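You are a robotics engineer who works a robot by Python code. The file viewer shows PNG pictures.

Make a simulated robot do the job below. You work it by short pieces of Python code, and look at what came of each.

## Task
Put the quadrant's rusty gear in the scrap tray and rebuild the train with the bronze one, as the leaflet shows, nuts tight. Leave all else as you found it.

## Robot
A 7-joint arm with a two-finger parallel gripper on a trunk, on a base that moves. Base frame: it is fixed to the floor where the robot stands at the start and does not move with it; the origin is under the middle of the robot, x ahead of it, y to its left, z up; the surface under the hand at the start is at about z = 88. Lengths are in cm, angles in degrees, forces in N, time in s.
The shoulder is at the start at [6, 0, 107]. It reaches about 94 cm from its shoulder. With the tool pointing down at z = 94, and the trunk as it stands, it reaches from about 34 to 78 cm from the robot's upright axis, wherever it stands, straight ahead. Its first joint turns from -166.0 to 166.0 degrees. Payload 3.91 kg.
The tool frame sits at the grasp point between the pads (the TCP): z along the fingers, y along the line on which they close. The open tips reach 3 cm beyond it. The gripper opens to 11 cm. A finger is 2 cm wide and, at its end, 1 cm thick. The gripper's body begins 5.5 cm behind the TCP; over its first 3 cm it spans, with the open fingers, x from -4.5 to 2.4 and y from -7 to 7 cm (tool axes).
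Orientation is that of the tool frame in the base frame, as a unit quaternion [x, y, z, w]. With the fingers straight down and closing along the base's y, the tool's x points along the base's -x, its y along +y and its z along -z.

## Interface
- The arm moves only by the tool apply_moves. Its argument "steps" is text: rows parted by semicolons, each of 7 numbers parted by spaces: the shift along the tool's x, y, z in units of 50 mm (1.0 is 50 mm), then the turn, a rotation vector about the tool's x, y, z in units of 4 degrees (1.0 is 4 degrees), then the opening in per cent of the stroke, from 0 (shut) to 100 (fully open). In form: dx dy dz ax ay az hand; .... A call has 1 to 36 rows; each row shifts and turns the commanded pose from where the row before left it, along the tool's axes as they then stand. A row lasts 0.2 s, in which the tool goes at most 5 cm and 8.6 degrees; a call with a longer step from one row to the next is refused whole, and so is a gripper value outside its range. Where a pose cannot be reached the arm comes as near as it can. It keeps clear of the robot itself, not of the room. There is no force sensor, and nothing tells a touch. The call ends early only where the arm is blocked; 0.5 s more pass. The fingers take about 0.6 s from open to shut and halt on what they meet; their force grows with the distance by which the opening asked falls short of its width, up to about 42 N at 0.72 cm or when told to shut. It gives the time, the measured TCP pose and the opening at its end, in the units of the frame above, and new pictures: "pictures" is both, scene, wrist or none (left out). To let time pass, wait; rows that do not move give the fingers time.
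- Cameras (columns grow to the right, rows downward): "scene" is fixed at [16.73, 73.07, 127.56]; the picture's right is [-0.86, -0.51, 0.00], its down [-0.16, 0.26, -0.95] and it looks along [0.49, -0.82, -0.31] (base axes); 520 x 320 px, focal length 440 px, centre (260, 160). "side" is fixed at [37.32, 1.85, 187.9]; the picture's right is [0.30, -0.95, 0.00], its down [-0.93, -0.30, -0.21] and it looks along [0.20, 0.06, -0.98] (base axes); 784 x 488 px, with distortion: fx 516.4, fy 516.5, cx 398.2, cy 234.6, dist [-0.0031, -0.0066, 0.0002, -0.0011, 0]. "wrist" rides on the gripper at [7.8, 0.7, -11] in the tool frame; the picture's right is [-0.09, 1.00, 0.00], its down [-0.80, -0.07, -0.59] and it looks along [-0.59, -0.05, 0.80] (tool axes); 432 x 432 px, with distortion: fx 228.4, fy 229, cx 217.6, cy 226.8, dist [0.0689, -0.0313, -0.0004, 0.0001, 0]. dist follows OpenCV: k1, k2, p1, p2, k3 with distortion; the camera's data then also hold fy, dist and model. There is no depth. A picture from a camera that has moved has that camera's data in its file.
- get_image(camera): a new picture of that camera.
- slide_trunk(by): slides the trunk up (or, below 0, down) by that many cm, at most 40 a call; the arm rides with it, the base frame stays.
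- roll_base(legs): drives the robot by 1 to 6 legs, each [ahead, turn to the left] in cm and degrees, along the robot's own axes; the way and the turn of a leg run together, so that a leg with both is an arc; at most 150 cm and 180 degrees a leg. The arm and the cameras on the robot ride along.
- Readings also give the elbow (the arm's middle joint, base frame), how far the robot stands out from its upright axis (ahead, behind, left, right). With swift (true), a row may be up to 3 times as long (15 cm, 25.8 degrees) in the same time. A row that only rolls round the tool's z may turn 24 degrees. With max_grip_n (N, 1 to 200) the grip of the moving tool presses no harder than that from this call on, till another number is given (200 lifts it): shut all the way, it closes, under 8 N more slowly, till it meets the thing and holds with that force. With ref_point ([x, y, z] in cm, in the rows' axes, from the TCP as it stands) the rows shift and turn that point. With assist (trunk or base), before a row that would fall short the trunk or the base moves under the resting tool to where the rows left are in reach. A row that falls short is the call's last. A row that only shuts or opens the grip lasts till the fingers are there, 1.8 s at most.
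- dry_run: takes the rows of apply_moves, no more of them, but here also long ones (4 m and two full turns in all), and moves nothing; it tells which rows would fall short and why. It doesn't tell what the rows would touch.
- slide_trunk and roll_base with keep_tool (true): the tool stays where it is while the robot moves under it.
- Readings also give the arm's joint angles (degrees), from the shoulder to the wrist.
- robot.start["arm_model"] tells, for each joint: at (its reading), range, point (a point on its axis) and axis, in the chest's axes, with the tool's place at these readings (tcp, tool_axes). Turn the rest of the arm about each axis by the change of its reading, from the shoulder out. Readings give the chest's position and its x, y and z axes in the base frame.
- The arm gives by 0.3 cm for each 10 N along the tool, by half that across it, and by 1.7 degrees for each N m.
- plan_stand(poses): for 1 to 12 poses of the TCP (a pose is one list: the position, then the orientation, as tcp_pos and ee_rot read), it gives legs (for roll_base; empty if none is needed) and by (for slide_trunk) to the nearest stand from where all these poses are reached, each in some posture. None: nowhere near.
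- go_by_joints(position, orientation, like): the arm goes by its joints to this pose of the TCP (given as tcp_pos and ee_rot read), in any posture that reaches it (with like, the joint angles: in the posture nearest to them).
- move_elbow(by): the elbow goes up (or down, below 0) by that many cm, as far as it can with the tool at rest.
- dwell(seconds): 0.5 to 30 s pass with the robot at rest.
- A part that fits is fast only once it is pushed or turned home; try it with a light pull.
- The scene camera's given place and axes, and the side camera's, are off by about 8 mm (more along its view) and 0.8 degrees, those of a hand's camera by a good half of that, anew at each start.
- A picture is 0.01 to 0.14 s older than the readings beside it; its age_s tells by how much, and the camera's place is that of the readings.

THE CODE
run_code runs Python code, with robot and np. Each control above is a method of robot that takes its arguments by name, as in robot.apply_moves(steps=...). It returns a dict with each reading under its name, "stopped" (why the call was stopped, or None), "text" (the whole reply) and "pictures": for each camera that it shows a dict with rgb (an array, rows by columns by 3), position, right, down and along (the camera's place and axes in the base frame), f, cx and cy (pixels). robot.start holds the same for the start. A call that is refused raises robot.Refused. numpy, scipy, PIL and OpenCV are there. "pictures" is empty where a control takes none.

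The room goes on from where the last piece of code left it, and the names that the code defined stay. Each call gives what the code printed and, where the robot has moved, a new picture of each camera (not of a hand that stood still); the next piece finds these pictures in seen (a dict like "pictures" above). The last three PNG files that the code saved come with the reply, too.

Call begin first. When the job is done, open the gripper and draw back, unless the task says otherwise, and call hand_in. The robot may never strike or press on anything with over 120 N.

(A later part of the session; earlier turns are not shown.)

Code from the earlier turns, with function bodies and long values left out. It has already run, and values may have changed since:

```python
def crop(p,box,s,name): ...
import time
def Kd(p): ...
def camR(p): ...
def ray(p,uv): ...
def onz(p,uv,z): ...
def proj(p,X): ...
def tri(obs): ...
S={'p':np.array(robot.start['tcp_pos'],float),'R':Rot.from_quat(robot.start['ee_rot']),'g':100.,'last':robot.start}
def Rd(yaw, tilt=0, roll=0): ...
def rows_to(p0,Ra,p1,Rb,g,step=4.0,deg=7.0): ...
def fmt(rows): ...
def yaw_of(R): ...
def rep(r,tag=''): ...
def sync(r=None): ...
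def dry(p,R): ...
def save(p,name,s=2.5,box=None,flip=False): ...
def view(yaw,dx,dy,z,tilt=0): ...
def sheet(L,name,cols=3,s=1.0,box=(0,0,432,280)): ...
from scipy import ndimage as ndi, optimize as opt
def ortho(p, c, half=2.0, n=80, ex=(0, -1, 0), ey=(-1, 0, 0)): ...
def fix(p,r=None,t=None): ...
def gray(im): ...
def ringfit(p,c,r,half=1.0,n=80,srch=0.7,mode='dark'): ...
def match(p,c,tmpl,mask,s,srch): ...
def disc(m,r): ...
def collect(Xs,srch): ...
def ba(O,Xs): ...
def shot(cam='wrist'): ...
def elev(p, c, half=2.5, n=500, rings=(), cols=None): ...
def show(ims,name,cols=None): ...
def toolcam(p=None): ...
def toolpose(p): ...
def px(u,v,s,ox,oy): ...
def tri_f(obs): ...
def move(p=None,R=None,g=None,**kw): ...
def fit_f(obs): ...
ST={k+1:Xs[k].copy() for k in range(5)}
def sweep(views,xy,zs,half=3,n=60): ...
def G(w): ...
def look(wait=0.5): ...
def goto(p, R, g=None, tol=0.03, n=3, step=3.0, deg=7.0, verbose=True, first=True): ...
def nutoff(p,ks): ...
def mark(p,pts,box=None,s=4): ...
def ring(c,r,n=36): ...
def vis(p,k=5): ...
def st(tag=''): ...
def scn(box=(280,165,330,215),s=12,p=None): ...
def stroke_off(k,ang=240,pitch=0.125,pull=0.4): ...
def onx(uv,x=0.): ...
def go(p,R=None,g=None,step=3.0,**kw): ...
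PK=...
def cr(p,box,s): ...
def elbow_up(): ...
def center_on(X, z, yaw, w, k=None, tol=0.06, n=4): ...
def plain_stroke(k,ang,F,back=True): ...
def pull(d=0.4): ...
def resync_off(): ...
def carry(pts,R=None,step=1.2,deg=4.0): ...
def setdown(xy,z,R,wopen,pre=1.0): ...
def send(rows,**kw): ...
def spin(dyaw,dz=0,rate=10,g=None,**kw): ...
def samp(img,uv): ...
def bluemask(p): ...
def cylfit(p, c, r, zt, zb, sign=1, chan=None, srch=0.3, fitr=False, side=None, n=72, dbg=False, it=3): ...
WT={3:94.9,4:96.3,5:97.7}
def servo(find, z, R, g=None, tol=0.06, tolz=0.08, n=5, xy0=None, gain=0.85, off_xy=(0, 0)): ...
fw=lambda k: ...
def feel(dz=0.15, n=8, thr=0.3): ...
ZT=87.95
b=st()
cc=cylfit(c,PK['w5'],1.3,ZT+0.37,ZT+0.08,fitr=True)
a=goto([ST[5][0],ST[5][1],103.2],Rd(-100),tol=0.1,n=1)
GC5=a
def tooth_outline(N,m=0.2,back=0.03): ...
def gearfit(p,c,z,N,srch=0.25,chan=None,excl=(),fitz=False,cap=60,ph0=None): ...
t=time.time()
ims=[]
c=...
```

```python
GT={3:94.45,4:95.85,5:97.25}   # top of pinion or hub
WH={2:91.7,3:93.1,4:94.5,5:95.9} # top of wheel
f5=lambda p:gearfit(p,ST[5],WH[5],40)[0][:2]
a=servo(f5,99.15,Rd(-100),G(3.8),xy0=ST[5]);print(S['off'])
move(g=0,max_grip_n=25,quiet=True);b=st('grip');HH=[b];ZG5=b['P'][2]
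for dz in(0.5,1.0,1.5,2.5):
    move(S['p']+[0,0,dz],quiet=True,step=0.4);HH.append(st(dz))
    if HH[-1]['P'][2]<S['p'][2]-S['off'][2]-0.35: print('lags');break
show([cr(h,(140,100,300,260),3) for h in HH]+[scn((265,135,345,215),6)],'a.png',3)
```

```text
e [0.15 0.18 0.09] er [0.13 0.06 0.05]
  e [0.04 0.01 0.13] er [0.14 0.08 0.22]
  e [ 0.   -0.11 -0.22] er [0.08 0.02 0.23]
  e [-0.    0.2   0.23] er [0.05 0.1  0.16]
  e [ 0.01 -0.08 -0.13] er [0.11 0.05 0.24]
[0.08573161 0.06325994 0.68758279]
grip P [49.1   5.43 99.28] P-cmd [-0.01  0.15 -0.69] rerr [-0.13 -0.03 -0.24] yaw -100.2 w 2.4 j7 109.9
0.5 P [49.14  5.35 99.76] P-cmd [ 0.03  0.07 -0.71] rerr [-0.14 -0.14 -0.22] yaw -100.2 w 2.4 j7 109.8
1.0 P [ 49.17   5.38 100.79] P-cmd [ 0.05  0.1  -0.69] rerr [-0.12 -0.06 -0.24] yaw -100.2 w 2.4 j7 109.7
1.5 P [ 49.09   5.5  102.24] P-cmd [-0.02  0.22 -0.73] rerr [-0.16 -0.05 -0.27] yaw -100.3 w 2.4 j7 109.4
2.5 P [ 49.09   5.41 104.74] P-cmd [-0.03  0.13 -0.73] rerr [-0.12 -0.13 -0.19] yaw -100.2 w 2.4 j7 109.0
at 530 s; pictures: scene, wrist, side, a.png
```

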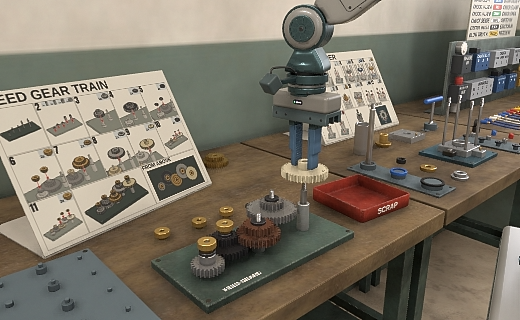

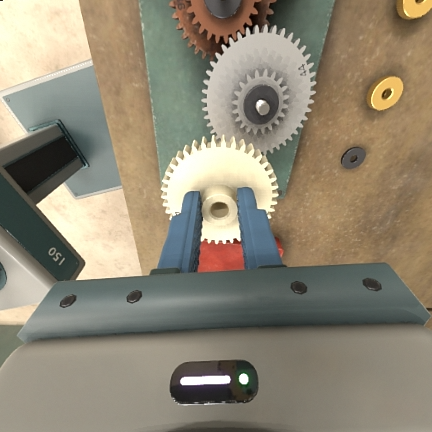

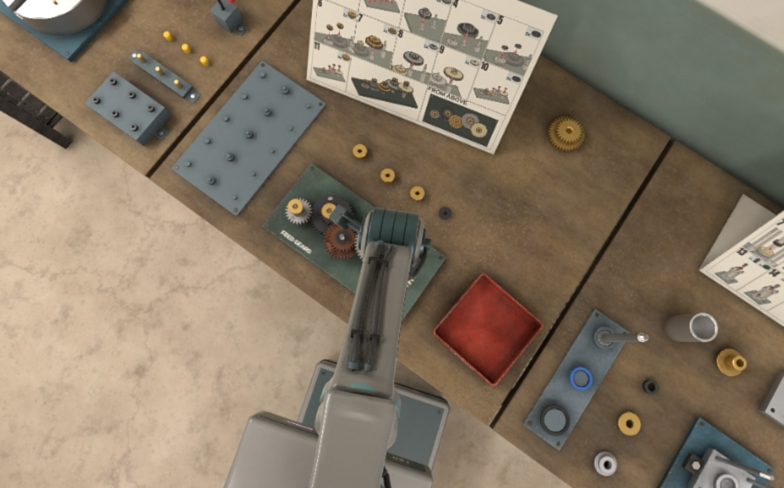

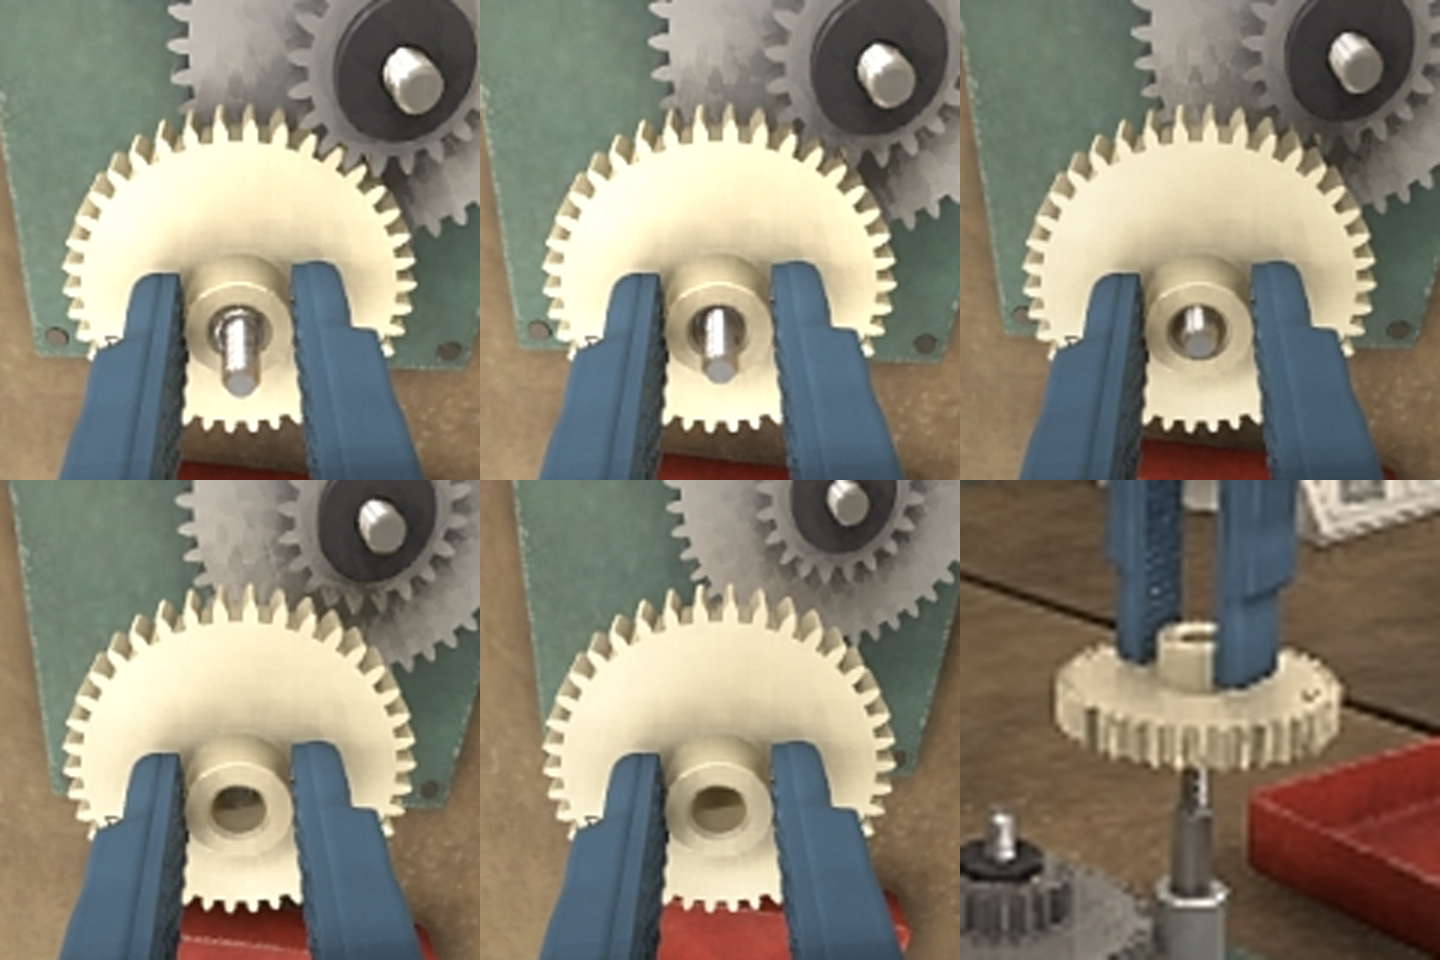

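```python
resync_off()
carry([[49.1,5.3,105.5],[58,0,105.5]],Rd(-70));carry([[70,-4,100]],Rd(-18));carry([[*PK['g5'],95]])
a=goto([*PK['g5'],93.1],Rd(-18),tol=0.12,n=1,step=0.6)
a=feel(0.2,5,0.2);move(S['p']+[0,0,a['lag']-0.03],quiet=True)
move(g=G(3.2),quiet=True);move(g=G(4),quiet=True);b=st()
move(S['p']+[0,0,4],quiet=True,step=1.5);c=look()
x,q=gearfit(c,PK['g5'],ZT+1.2,40);print(x,q);PK['g5']=tuple(x[:2])
show([cr(b,(140,100,300,260),4),mark(c,c['gpts'],(140,80,300,240),4)],'a.png')
go([62,2,104],Rd(-30));go([ST[4][0],ST[4][1],104],Rd(-100),G(3.6))
a=servo(fw(4),100.0,Rd(-100),G(3.6),xy0=ST[4],tolz=0.15,n=3);print(S['off'])
```

```text
at [72.32 -4.06 93.15] e [-0.02  0.06 -0.05] er [0.08 0.21 0.02] off [-0.07  0.07  0.64] it 1 w 2.4 j7 22.6
  feel [np.float64(92.99), np.float64(92.88), np.float64(92.61), np.float64(92.59)] lag 0.25
 P [72.3  -4.   92.51] P-cmd [ 0.06 -0.02 -0.7 ] rerr [ 0.   -0.32 -0.12] yaw -18.0 w 4.01 j7 22.6
[72.31424158 -3.9919957   1.08328714] 37.91963228375147
  e [ 0.15 -0.18  0.15] er [0.38 0.35 0.05]
  e [-0.    0.08  0.07] er [-0.46 -0.13  0.  ]
  e [ 0.01  0.   -0.1 ] er [0.02 0.19 0.03]
[ 0.05724915 -0.01353195  0.73601483]
at 559 s; pictures: scene, wrist, side, a.png
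```

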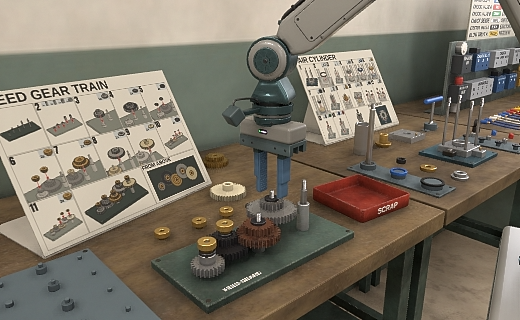

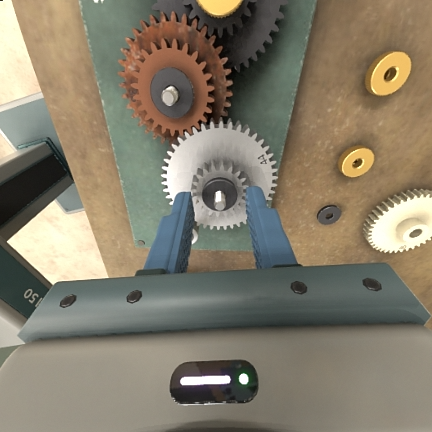

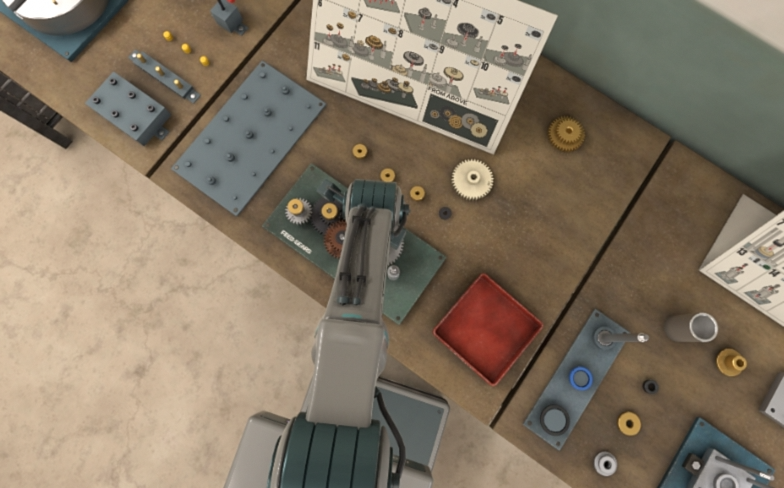

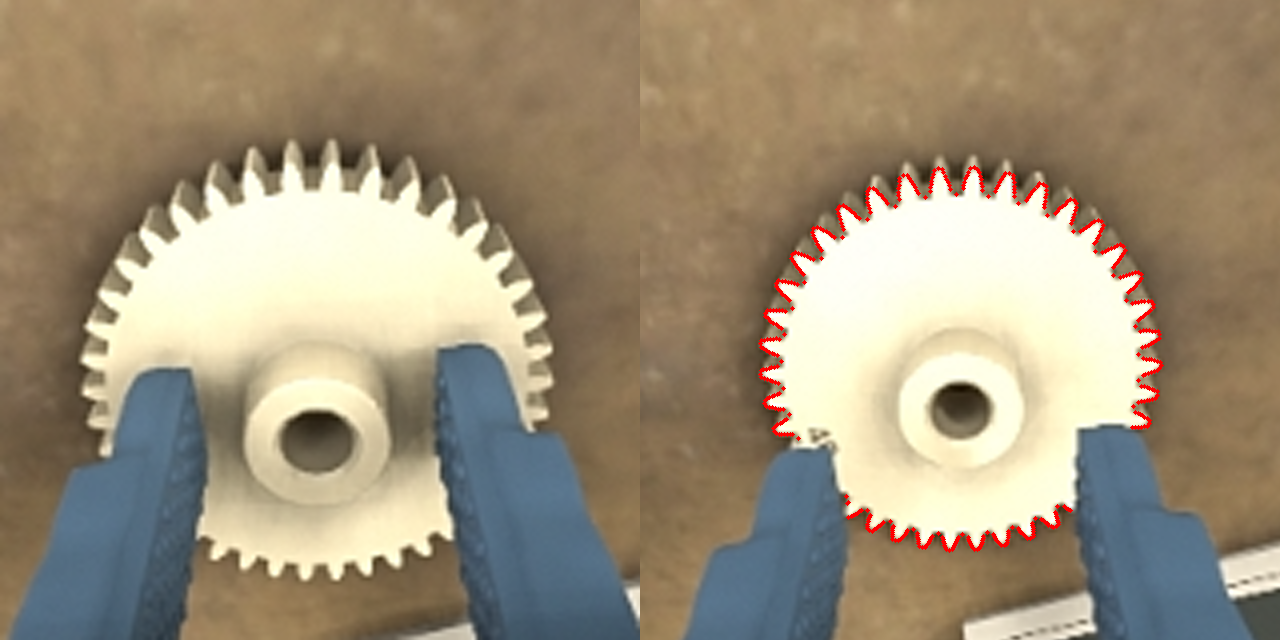

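```python
move(g=G(3.2),quiet=True)
go([ST[4][0],ST[4][1],99.3],step=0.4)
a=feel(0.15,6,0.2);print(fw(4)(a)-a['P'][:2]);move(S['p']+[0,0,a['lag']],quiet=True)
move(g=0,max_grip_n=12,quiet=True);b=st('grip');HH=[a,b]
for dz in(0.5,0.6,1.2):
    move(S['p']+[0,0,dz],quiet=True,step=0.3);HH.append(st(dz))
show([cr(h,(180,160,260,240),5) for h in HH]+[scn((245,165,295,215),8)],'a.png',3)
```

```text
feel [np.float64(99.19), np.float64(99.02), np.float64(98.89), np.float64(98.79), np.float64(98.79)] lag 0.35
[0.04050537 0.01282174]
grip P [53.42  9.38 98.97] P-cmd [ 0.05  0.08 -0.67] rerr [-0.07 -0.35 -0.07] yaw -100.0 w 2.47 j7 113.9
0.5 P [53.41  9.35 99.49] P-cmd [ 0.04  0.05 -0.64] rerr [-0.05 -0.38 -0.1 ] yaw -100.1 w 2.47 j7 113.9
0.6 P [ 53.29   9.52 100.04] P-cmd [-0.09  0.21 -0.69] rerr [-0.03 -0.43 -0.1 ] yaw -100.1 w 2.47 j7 113.8
1.2 P [ 53.39   9.34 101.19] P-cmd [ 0.01  0.03 -0.75] rerr [-0.07 -0.35 -0.07] yaw -100.0 w 2.47 j7 113.5
at 571 s; pictures: scene, wrist, side, a.png
```

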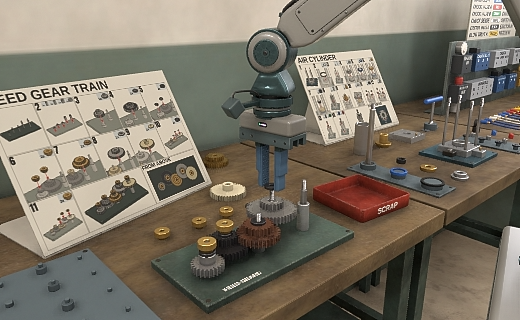

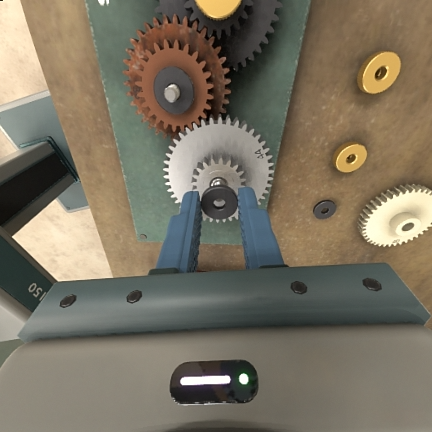

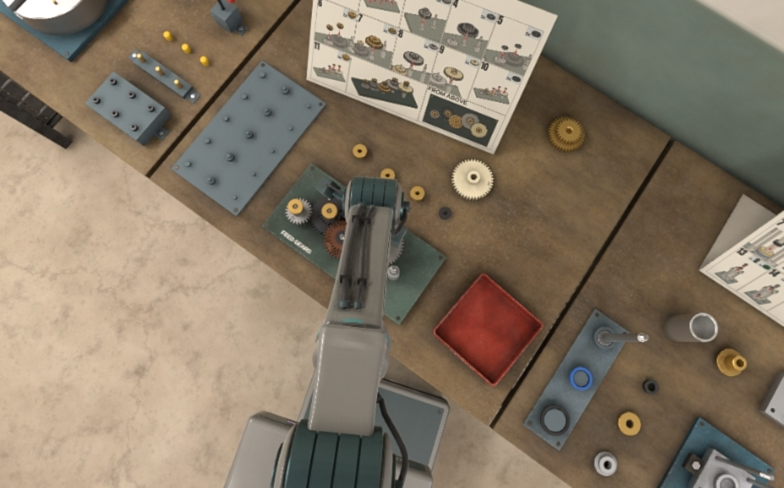

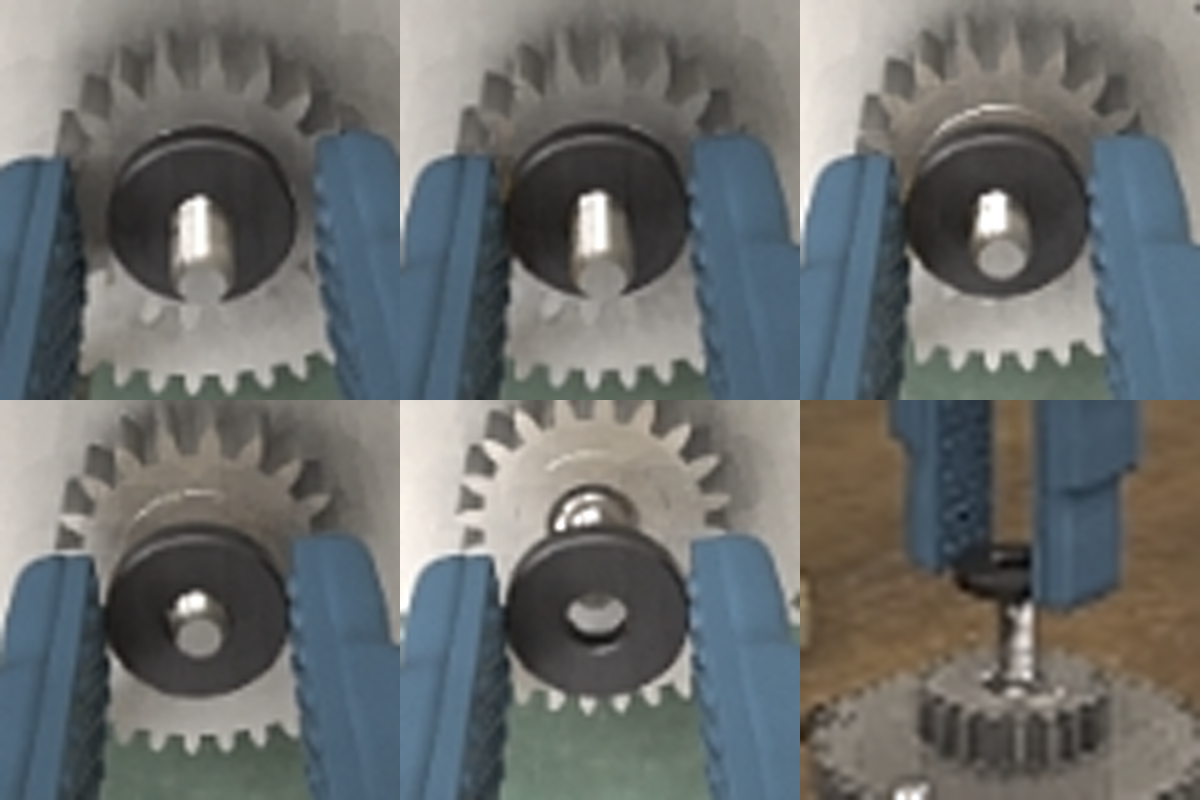

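```python
def park_washer(key):
    a=goto([*PK[key],91.55],Rd(-18),tol=0.12,n=1,step=0.6)
    a=feel(0.15,6,0.2);move(S['p']+[0,0,a['lag']-0.03],quiet=True)
    move(g=G(3.2),quiet=True);move(g=G(4),quiet=True);b=st()
    move(S['p']+[0,0,4],quiet=True,step=1.5);c=look()
    cc=cylfit(c,PK[key],1.3,ZT+0.37,ZT+0.08,fitr=True);print(cc);PK[key]=tuple(cc[0]);return a,b,c
resync_off()
carry([[53.35,9.35,103],[59,6,103]],Rd(-80),step=1.0);carry([[62,-5,98]],Rd(-18),step=1.0);carry([[*PK['w4'],93]],step=1.0)
a,b,c=park_washer('w4')
show([cr(a,(170,150,270,250),5),cr(b,(170,150,270,250),5),ortho(c,[*PK['w4'],ZT+.45],2.5,500)],'a.png')
go([60,2,105],Rd(-30));go([ST[4][0],ST[4][1],104],Rd(-100),G(5.6))
f4=lambda p:gearfit(p,ST[4],WH[4],44)[0][:2]
a=servo(f4,101.5,Rd(-100),G(5.6),xy0=ST[4],tolz=0.15,n=2);print(S['off'])
x,q=gearfit(a,ST[4],GT[4]-0.07,20);print(x,q);x44,q=gearfit(a,ST[4],WH[4],44);print(x44,q)
show([cr(a,(140,100,300,260),5)],'b.png')
```

```text
at [61.97 -7.25 91.58] e [ 0.03  0.05 -0.03] er [-0.07 -0.04 -0.16] off [0.02 0.03 0.71] it 0 w 2.47 j7 22.4
  feel [np.float64(91.58), np.float64(91.32), np.float64(91.11), np.float64(91.1), np.float64(91.09)] lag 0.25
 P [61.93 -7.17 91.07] P-cmd [-0.06  0.06 -0.7 ] rerr [0.2  0.02 0.16] yaw -17.8 w 4.02 j7 22.6
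(array([61.88286526, -7.27080857]), np.float64(1.3000201662640347), np.float64(0.006766351877161009), 72)
  e [0.02 0.   0.01] er [0.02 0.2  0.06]
[0.04299988 0.02993703 0.72621515]
[53.27494127  9.45444077 16.72528618] 19.658019614076277
[53.29391002  9.48819075  0.39250897] 23.78754124979776
at 596 s; pictures: scene, wrist, side, a.png, b.png
```

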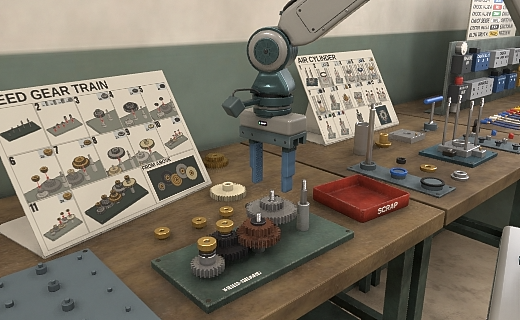

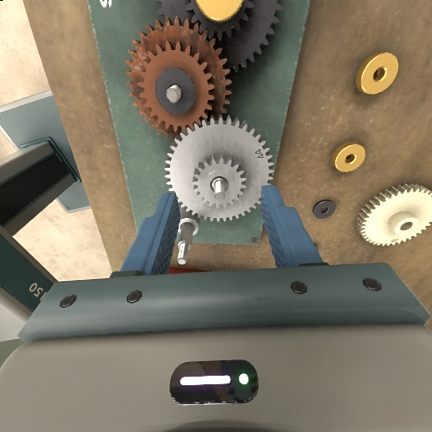

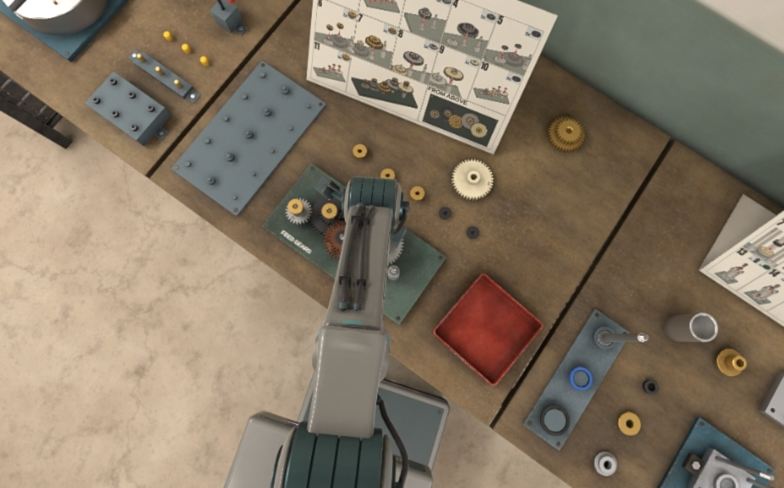

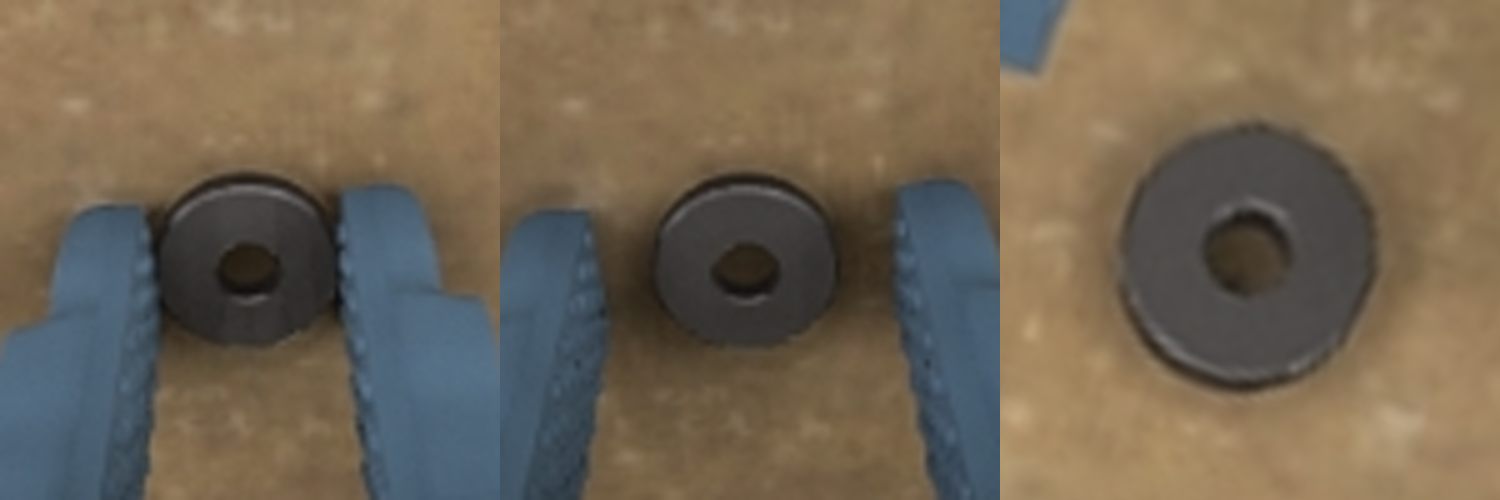

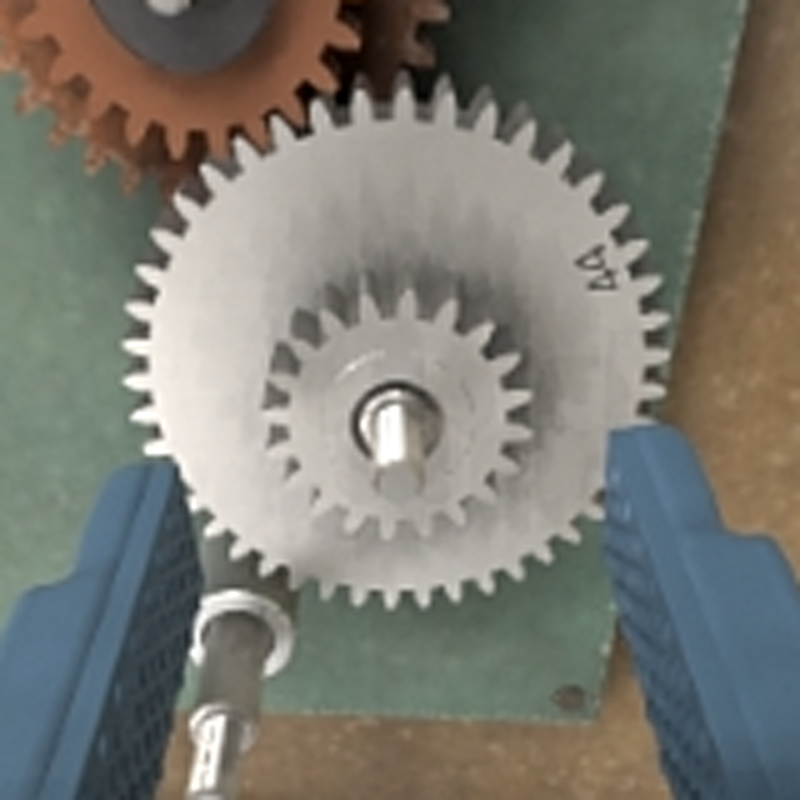

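```python
a=servo(f4,97.75,Rd(-100.3),G(5.6),xy0=ST[4],tolz=0.15,n=4);print(S['off'])
move(g=0,max_grip_n=30,quiet=True);b=st('grip');HH=[b];ZG4=b['P'][2]
for dz in(0.5,1.0,1.5,2.5):
    move(S['p']+[0,0,dz],quiet=True,step=0.4);HH.append(st(dz))
    if HH[-1]['P'][2]<S['p'][2]-S['off'][2]-0.35: print('lags');break
show([cr(h,(140,100,300,260),3) for h in HH]+[scn((235,145,315,225),6)],'a.png',3)
```

```text
e [ 0.06 -0.01  0.15] er [ 0.01  0.29 -0.32]
[0.09666278 0.01979711 0.8708022 ]
grip P [53.41  9.4  97.65] P-cmd [ 0.05  0.05 -0.82] rerr [-0.07 -0.33 -0.04] yaw -100.3 w 4.29 j7 115.4
0.5 P [53.36  9.43 97.99] P-cmd [-0.    0.08 -0.98] rerr [-0.01 -0.33 -0.18] yaw -100.5 w 4.29 j7 115.3
1.0 P [53.41  9.34 99.24] P-cmd [ 0.06 -0.01 -0.74] rerr [-0.04 -0.29 -0.15] yaw -100.5 w 4.29 j7 115.0
1.5 P [ 53.4    9.52 100.74] P-cmd [ 0.04  0.17 -0.73] rerr [-0.02 -0.38 -0.1 ] yaw -100.4 w 4.29 j7 114.8
2.5 P [ 53.38   9.54 103.25] P-cmd [ 0.02  0.19 -0.72] rerr [ 0.02 -0.27 -0.16] yaw -100.5 w 4.29 j7 114.5
at 606 s; pictures: scene, wrist, side, a.png
```

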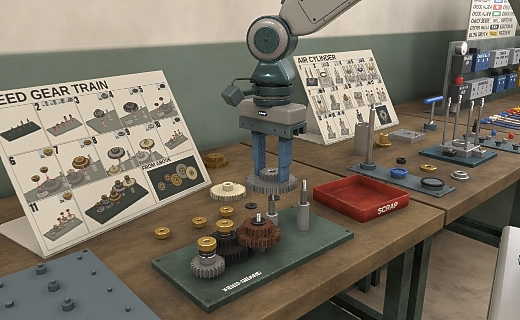

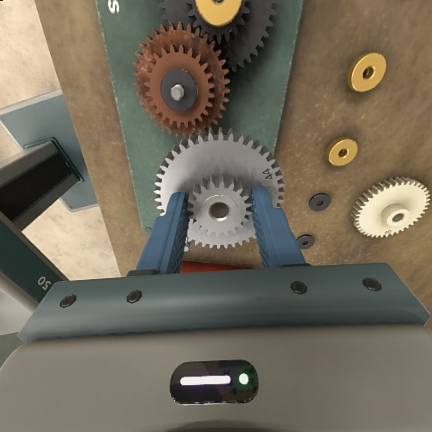

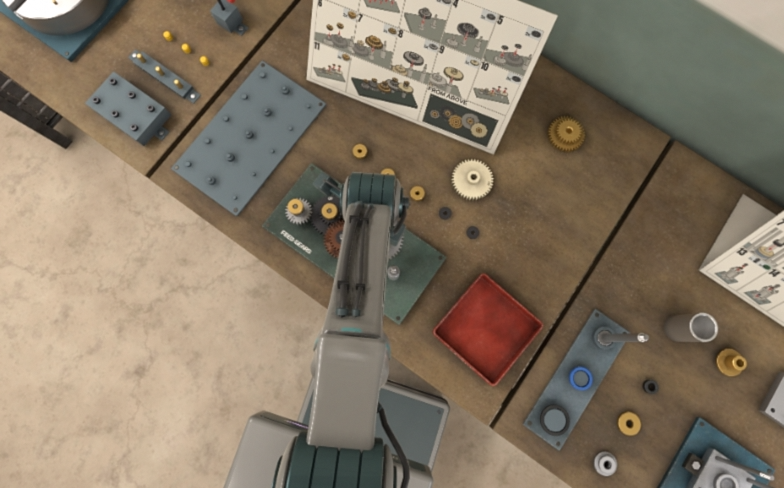

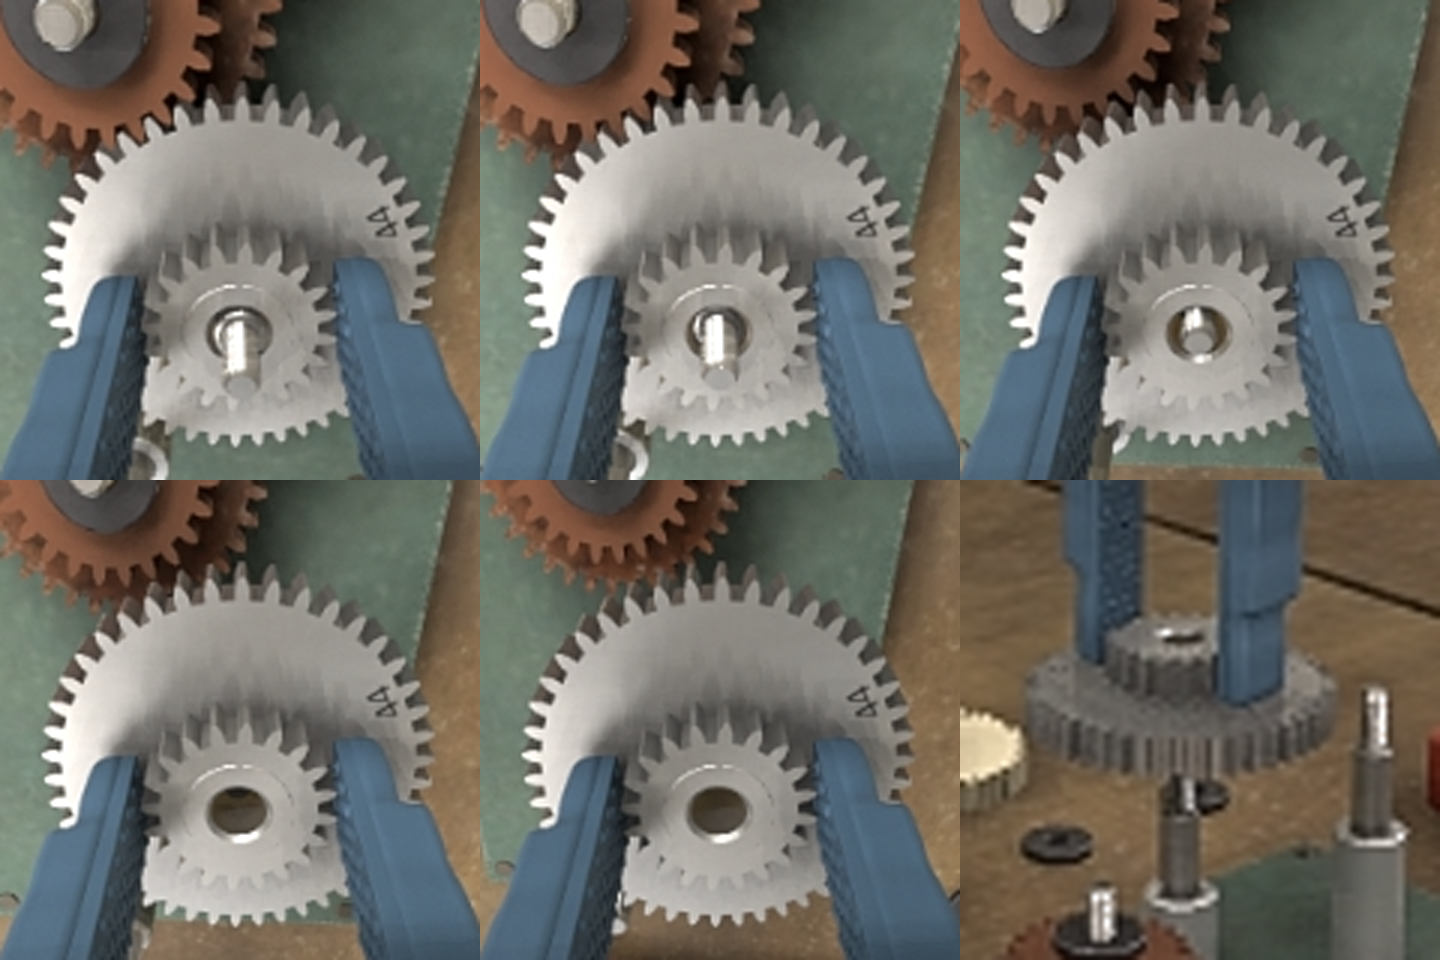

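```python
resync_off()
carry([[53.35,9.4,105.3],[61,4,105]],Rd(-80));carry([[68,-12,99]],Rd(-18.3));carry([[*PK['g4'],95]])
a=goto([*PK['g4'],92.9],Rd(-18.3),tol=0.12,n=1,step=0.6)
a=feel(0.2,5,0.2);move(S['p']+[0,0,a['lag']-0.03],quiet=True)
move(g=G(5.0),quiet=True);move(g=G(5.8),quiet=True);b=st()
move(S['p']+[0,0,4],quiet=True,step=1.5);c=look()
x,q=gearfit(c,PK['g4'],ZT+1.2,44);print(x,q);PK['g4']=tuple(x[:2])
show([cr(b,(140,100,300,260),4),mark(c,c['gpts'],(140,80,300,240),4)],'a.png')
go([62,0,106],Rd(-30));go([ST[3][0],ST[3][1],105],Rd(-100),G(3.2))
fw3=lambda p:cylfit(p,ST[3],1.3,WT[3]-0.08,WT[3]-0.37,chan=lambda im:2*im[...,0]-im[...,2])[0]
a=servo(fw3,98.3,Rd(-100),G(3.2),xy0=ST[3],tolz=0.15,n=3);print(S['off'])
show([mark(a,ring([*fw3(a),WT[3]],1.3),(170,150,270,250),6)],'b.png')
```

```text
at [ 69.35 -14.42  92.86] e [ 0.15 -0.08  0.04] er [ 0.04 -0.06 -0.3 ] off [ 0.12 -0.12  0.68] it 1 w 4.29 j7 14.5
  feel [np.float64(92.69), np.float64(92.58), np.float64(92.5)] lag 0.24
 P [ 69.5  -14.38  92.56] P-cmd [ 0.02  0.17 -0.59] rerr [-0.   -0.09 -0.03] yaw -18.0 w 5.75 j7 14.4
[ 69.54598913 -14.40417644   1.07952177] 28.968242685430994
  e [0.05 0.17 0.01] er [ 0.15  0.61 -0.08]
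  e [-0.   -0.06  0.01] er [-0.05 -0.28 -0.04]
[ 0.16073934 -0.03490438  0.69373348]
at 635 s; pictures: scene, wrist, side, a.png, b.png
```

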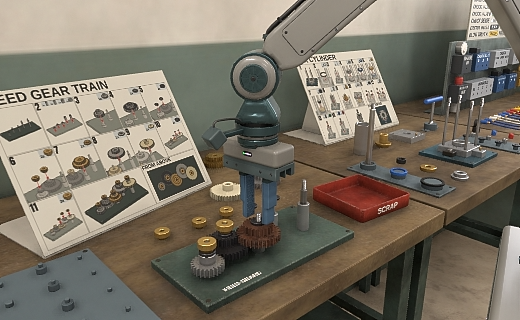

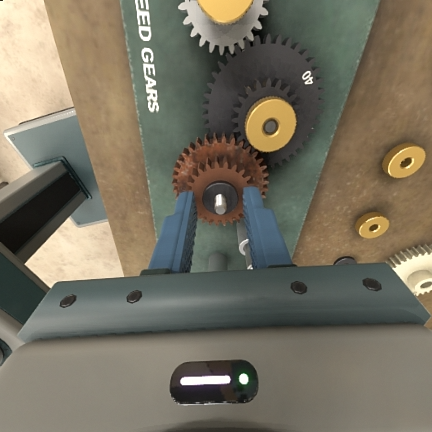

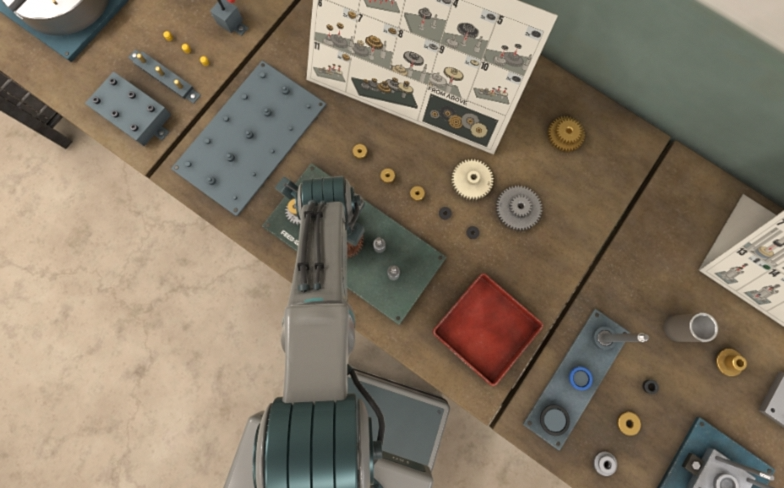

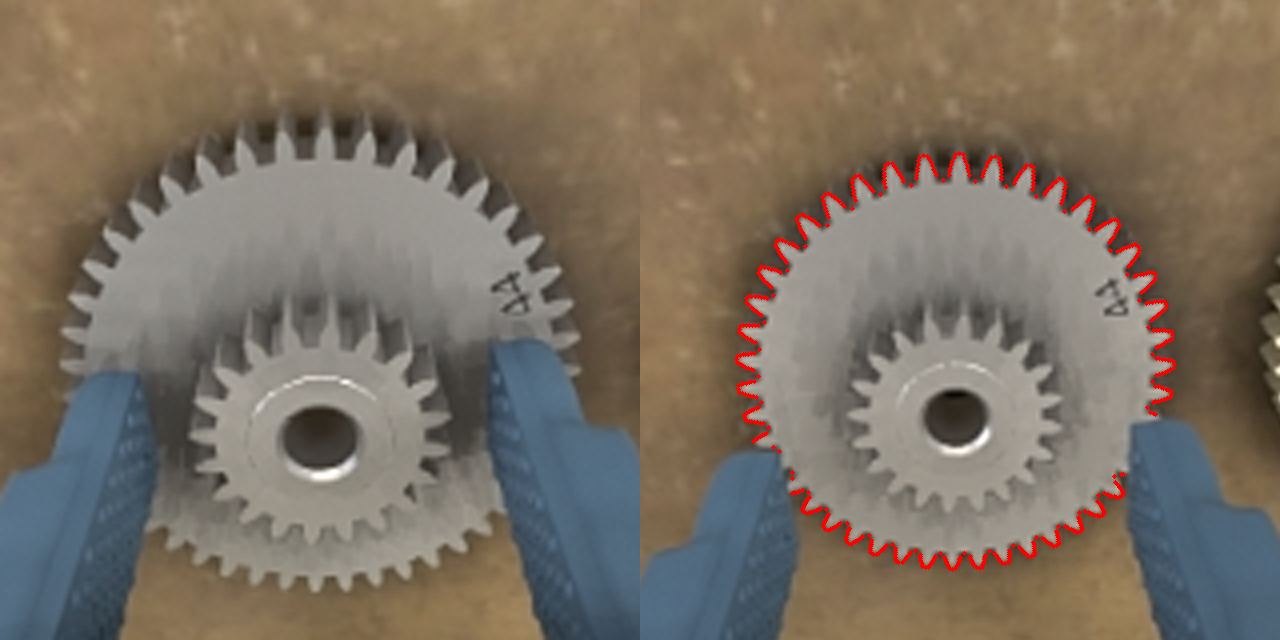

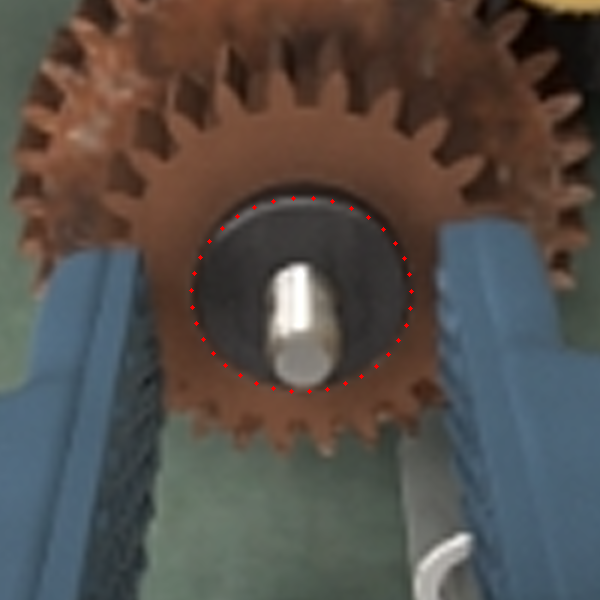

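```python
go([ST[3][0],ST[3][1],97.85],step=0.4)
a=feel(0.15,6,0.2);print(fw3(a)-a['P'][:2]);move(S['p']+[0,0,a['lag']-0.12],quiet=True)
move(g=0,max_grip_n=12,quiet=True);b=st('grip');HH=[a,b]
for dz in(0.6,0.6,1.2):
    move(S['p']+[0,0,dz],quiet=True,step=0.3);HH.append(st(dz))
show([cr(h,(180,160,260,240),5) for h in HH]+[scn((233,185,283,235),8)],'a.png',3)
```

```text
feel [np.float64(97.92)] lag 0.23
[-0.12098448  0.00322407]
grip P [52.27 16.09 97.97] P-cmd [ 0.03  0.1  -0.54] rerr [-0.08 -0.41  0.1 ] yaw -100.0 w 2.52 j7 123.1
0.6 P [52.23 15.84 98.45] P-cmd [-0.01 -0.15 -0.66] rerr [-0.12 -0.31  0.15] yaw -99.9 w 0.74 j7 122.9
0.6 P [52.23 15.84 98.45] P-cmd [-0.01 -0.15 -1.26] rerr [-0.12 -0.28  0.16] yaw -99.9 w 0.74 j7 122.8
 t643.3 p [52.17 15.93 98.37] err [-0.07 -0.06 -2.54] rerr [-0.17  0.13  0.27] yaw -99.8 w 0.74 j [-11.0, 26.2, 10.1, 105.5, -5.7, 49.2, 123.7] 
time: 643.3
tcp_pos: [52.17, 15.93, 98.37]
ee_rot: [0.765, 0.644, -0.005, -0.004]
gripper_width: 0.74
joint angles: [-11.0, 26.2, 10.1, 105.5, -5.7, 49.2, 123.7]
elbow: [25.52, 4.63, 139.08]
joints allow a turn about the tool's z of: [100.0, -340.0]
trunk travel left (down, up): [-51.5, 9.5]
robot x, y, heading: [-0.22, -0.14, -0.1]
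stands out: [58.2, 25.0, 26.2, 25.8]
chest position: [0.17, 0.07, 106.93]
chest axes: [[1.0, -0.0002, -0.0025], [0.0002, 1.0, -0.0009], [0.0025, 0.0009, 1.0]]
Traceback (most recent call last):
  File "code18", line 27, in move
    return _move(p,R,g,**kw)
  File "code3", line 39, in move
    return send(rows_to(S['p'],S['R'],p,R,g,step,deg),**kw)
  File "code40", line 9, in send
    return _send(out,**kw)
  File "code18", line 13, in send
    rep(r,tag);print(r['text']);sync(r);raise RuntimeError('stopped or fell short')
                                        ^^^^^^^^^^^^^^^^^^^^^^^^^^^^^^^^^^^^^^^^^^^
RuntimeError: stopped or fell short
at 643 s; pictures: scene, wrist, side
```

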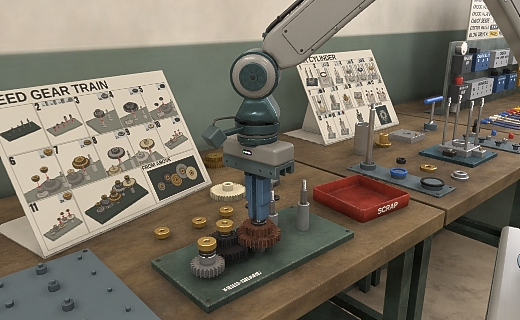

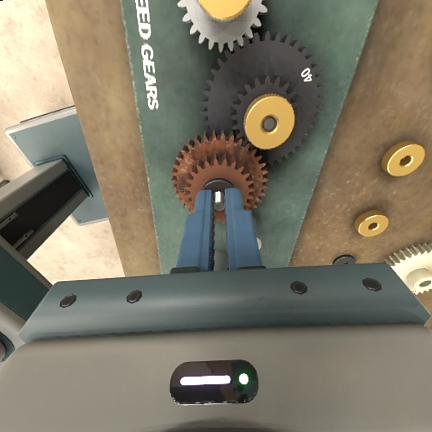

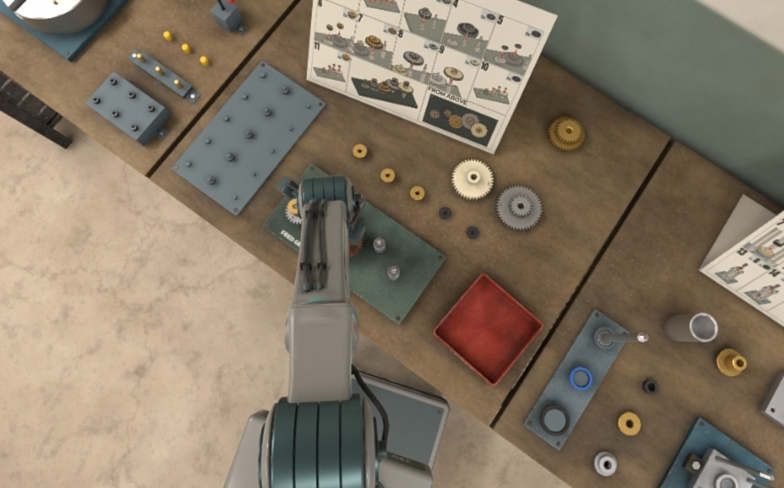

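```python
move(g=G(3.2),quiet=True,tolp=3.5);a=look(1.0);print(a['P'],S['p'],S['last']['chest axes'])
S['p']=a['P'].copy();S['R']=a['R'];S['off']=np.zeros(3)
def feel(zexp,dz=0.15,n=8,thr=0.25,slack=0.2):
    # step down until the hand lags the command near or below the expected contact height
    a=look();o=S['off'][2];Z=[round(float(a['P'][2]),2)]
    for i in range(n):
        move(S['p']-[0,0,dz],quiet=True);a=look();lag=a['P'][2]-(S['p'][2]-o);Z.append(round(float(a['P'][2]),2))
        if lag>thr and (a['P'][2]<zexp+slack or lag>thr+0.3): break
    print('  feel',Z,'lag %.2f'%lag);a['lag']=lag
    return a
def lift(steps,step=0.3):
    w0=S['last']['gripper_width'];H=[]
    for dz in steps:
        move(S['p']+[0,0,dz],quiet=True,step=step);a=st(dz);H.append(a)
        if abs(a['w']-w0)>0.25 or a['P'][2]<S['p'][2]-S['off'][2]-0.35: raise RuntimeError('lift: slip or lag')
    return H
a=servo(fw3,98.3,Rd(-100),G(3.2),xy0=ST[3],tolz=0.12,n=4);print(S['off'])
nutoff(a,[1,2])
show([mark(a,ring([*fw3(a),WT[3]],1.3),(170,150,270,250),6)],'b.png')
```

```text
[ 52.10704933  15.97110762 100.12731513] [52.17 15.93 98.37] [[1.0, 0.0, -0.0001], [0.0, 1.0, -0.0001], [0.0001, 0.0001, 1.0]]
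  e [-0.2  -0.07 -0.07] er [-0.25  0.09  0.3 ]
  e [-0.    0.05 -0.01] er [-0.34  0.13  0.25]
[-0.17058868 -0.00922905 -0.07502436]
 nut 2 [ 0.03 -0.12] 0.89
at 648 s; pictures: scene, wrist, side, b.png
```

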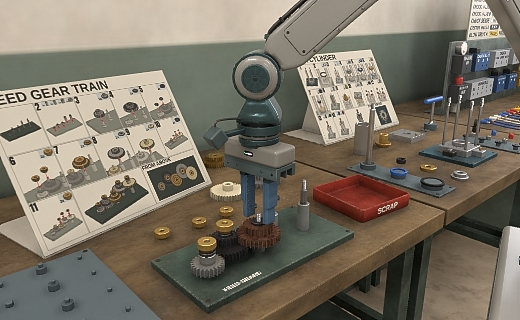

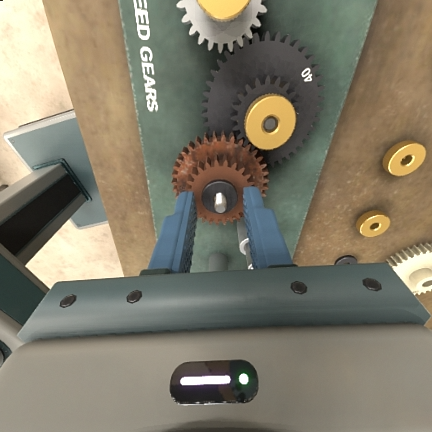

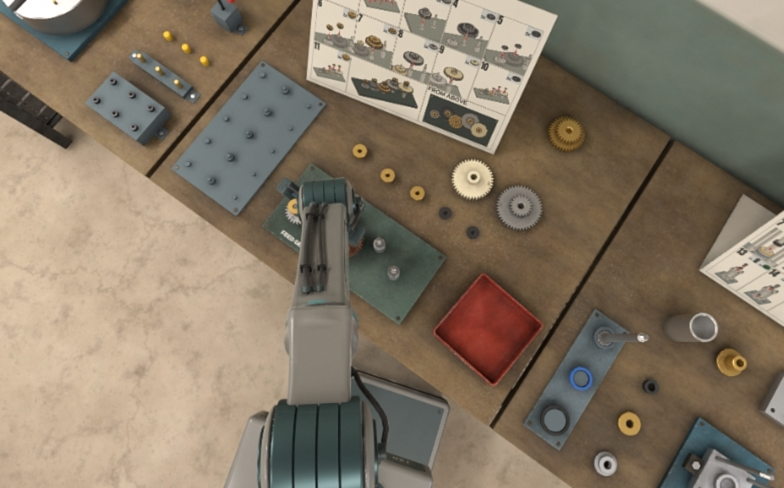

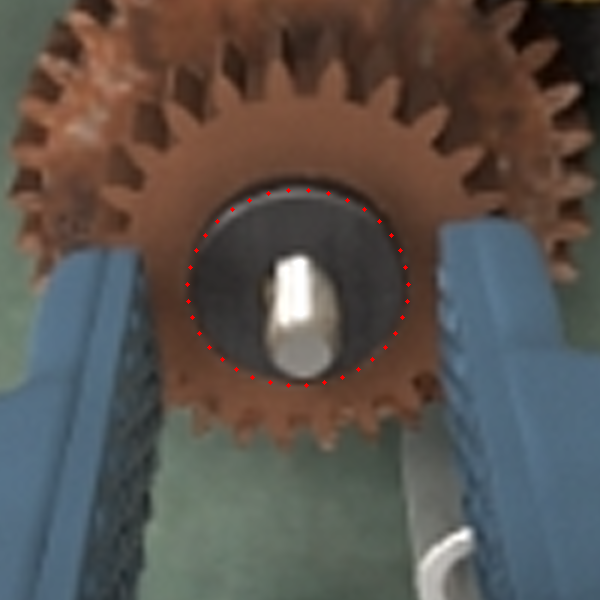

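```python
go([ST[3][0],ST[3][1],97.75],step=0.4)
a=feel(97.4,0.15,7,0.22);print(fw3(a)-a['P'][:2]);move(S['p']+[0,0,a['lag']-0.1],quiet=True)
move(g=0,max_grip_n=12,quiet=True);b=st('grip');assert b['P'][2]<97.62 and b['w']>2.4
HH=[a,b]+lift((0.6,0.6,1.2))
show([cr(h,(180,160,260,240),5) for h in HH]+[scn((233,185,283,235),8)],'a.png',3)
```

```text
feel [97.66, 97.61, 97.31, 97.41, 97.4] lag 0.25
[ 0.05950319 -0.03043399]
grip P [52.04 16.06 97.38] P-cmd [0.12 0.04 0.16] rerr [ 0.15 -0.51 -0.42] yaw -100.4 w 2.54 j7 124.6
0.6 P [51.94 15.94 97.73] P-cmd [ 0.02 -0.08 -0.1 ] rerr [ 0.17 -0.24 -0.34] yaw -100.3 w 2.54 j7 124.3
0.6 P [52.11 16.01 98.48] P-cmd [ 0.19 -0.01  0.06] rerr [ 0.14 -0.27 -0.39] yaw -100.4 w 2.54 j7 124.2
1.2 P [51.94 16.15 99.75] P-cmd [0.02 0.13 0.12] rerr [ 0.28 -0.1  -0.39] yaw -100.4 w 2.54 j7 124.1
at 659 s; pictures: scene, wrist, side, a.png
```

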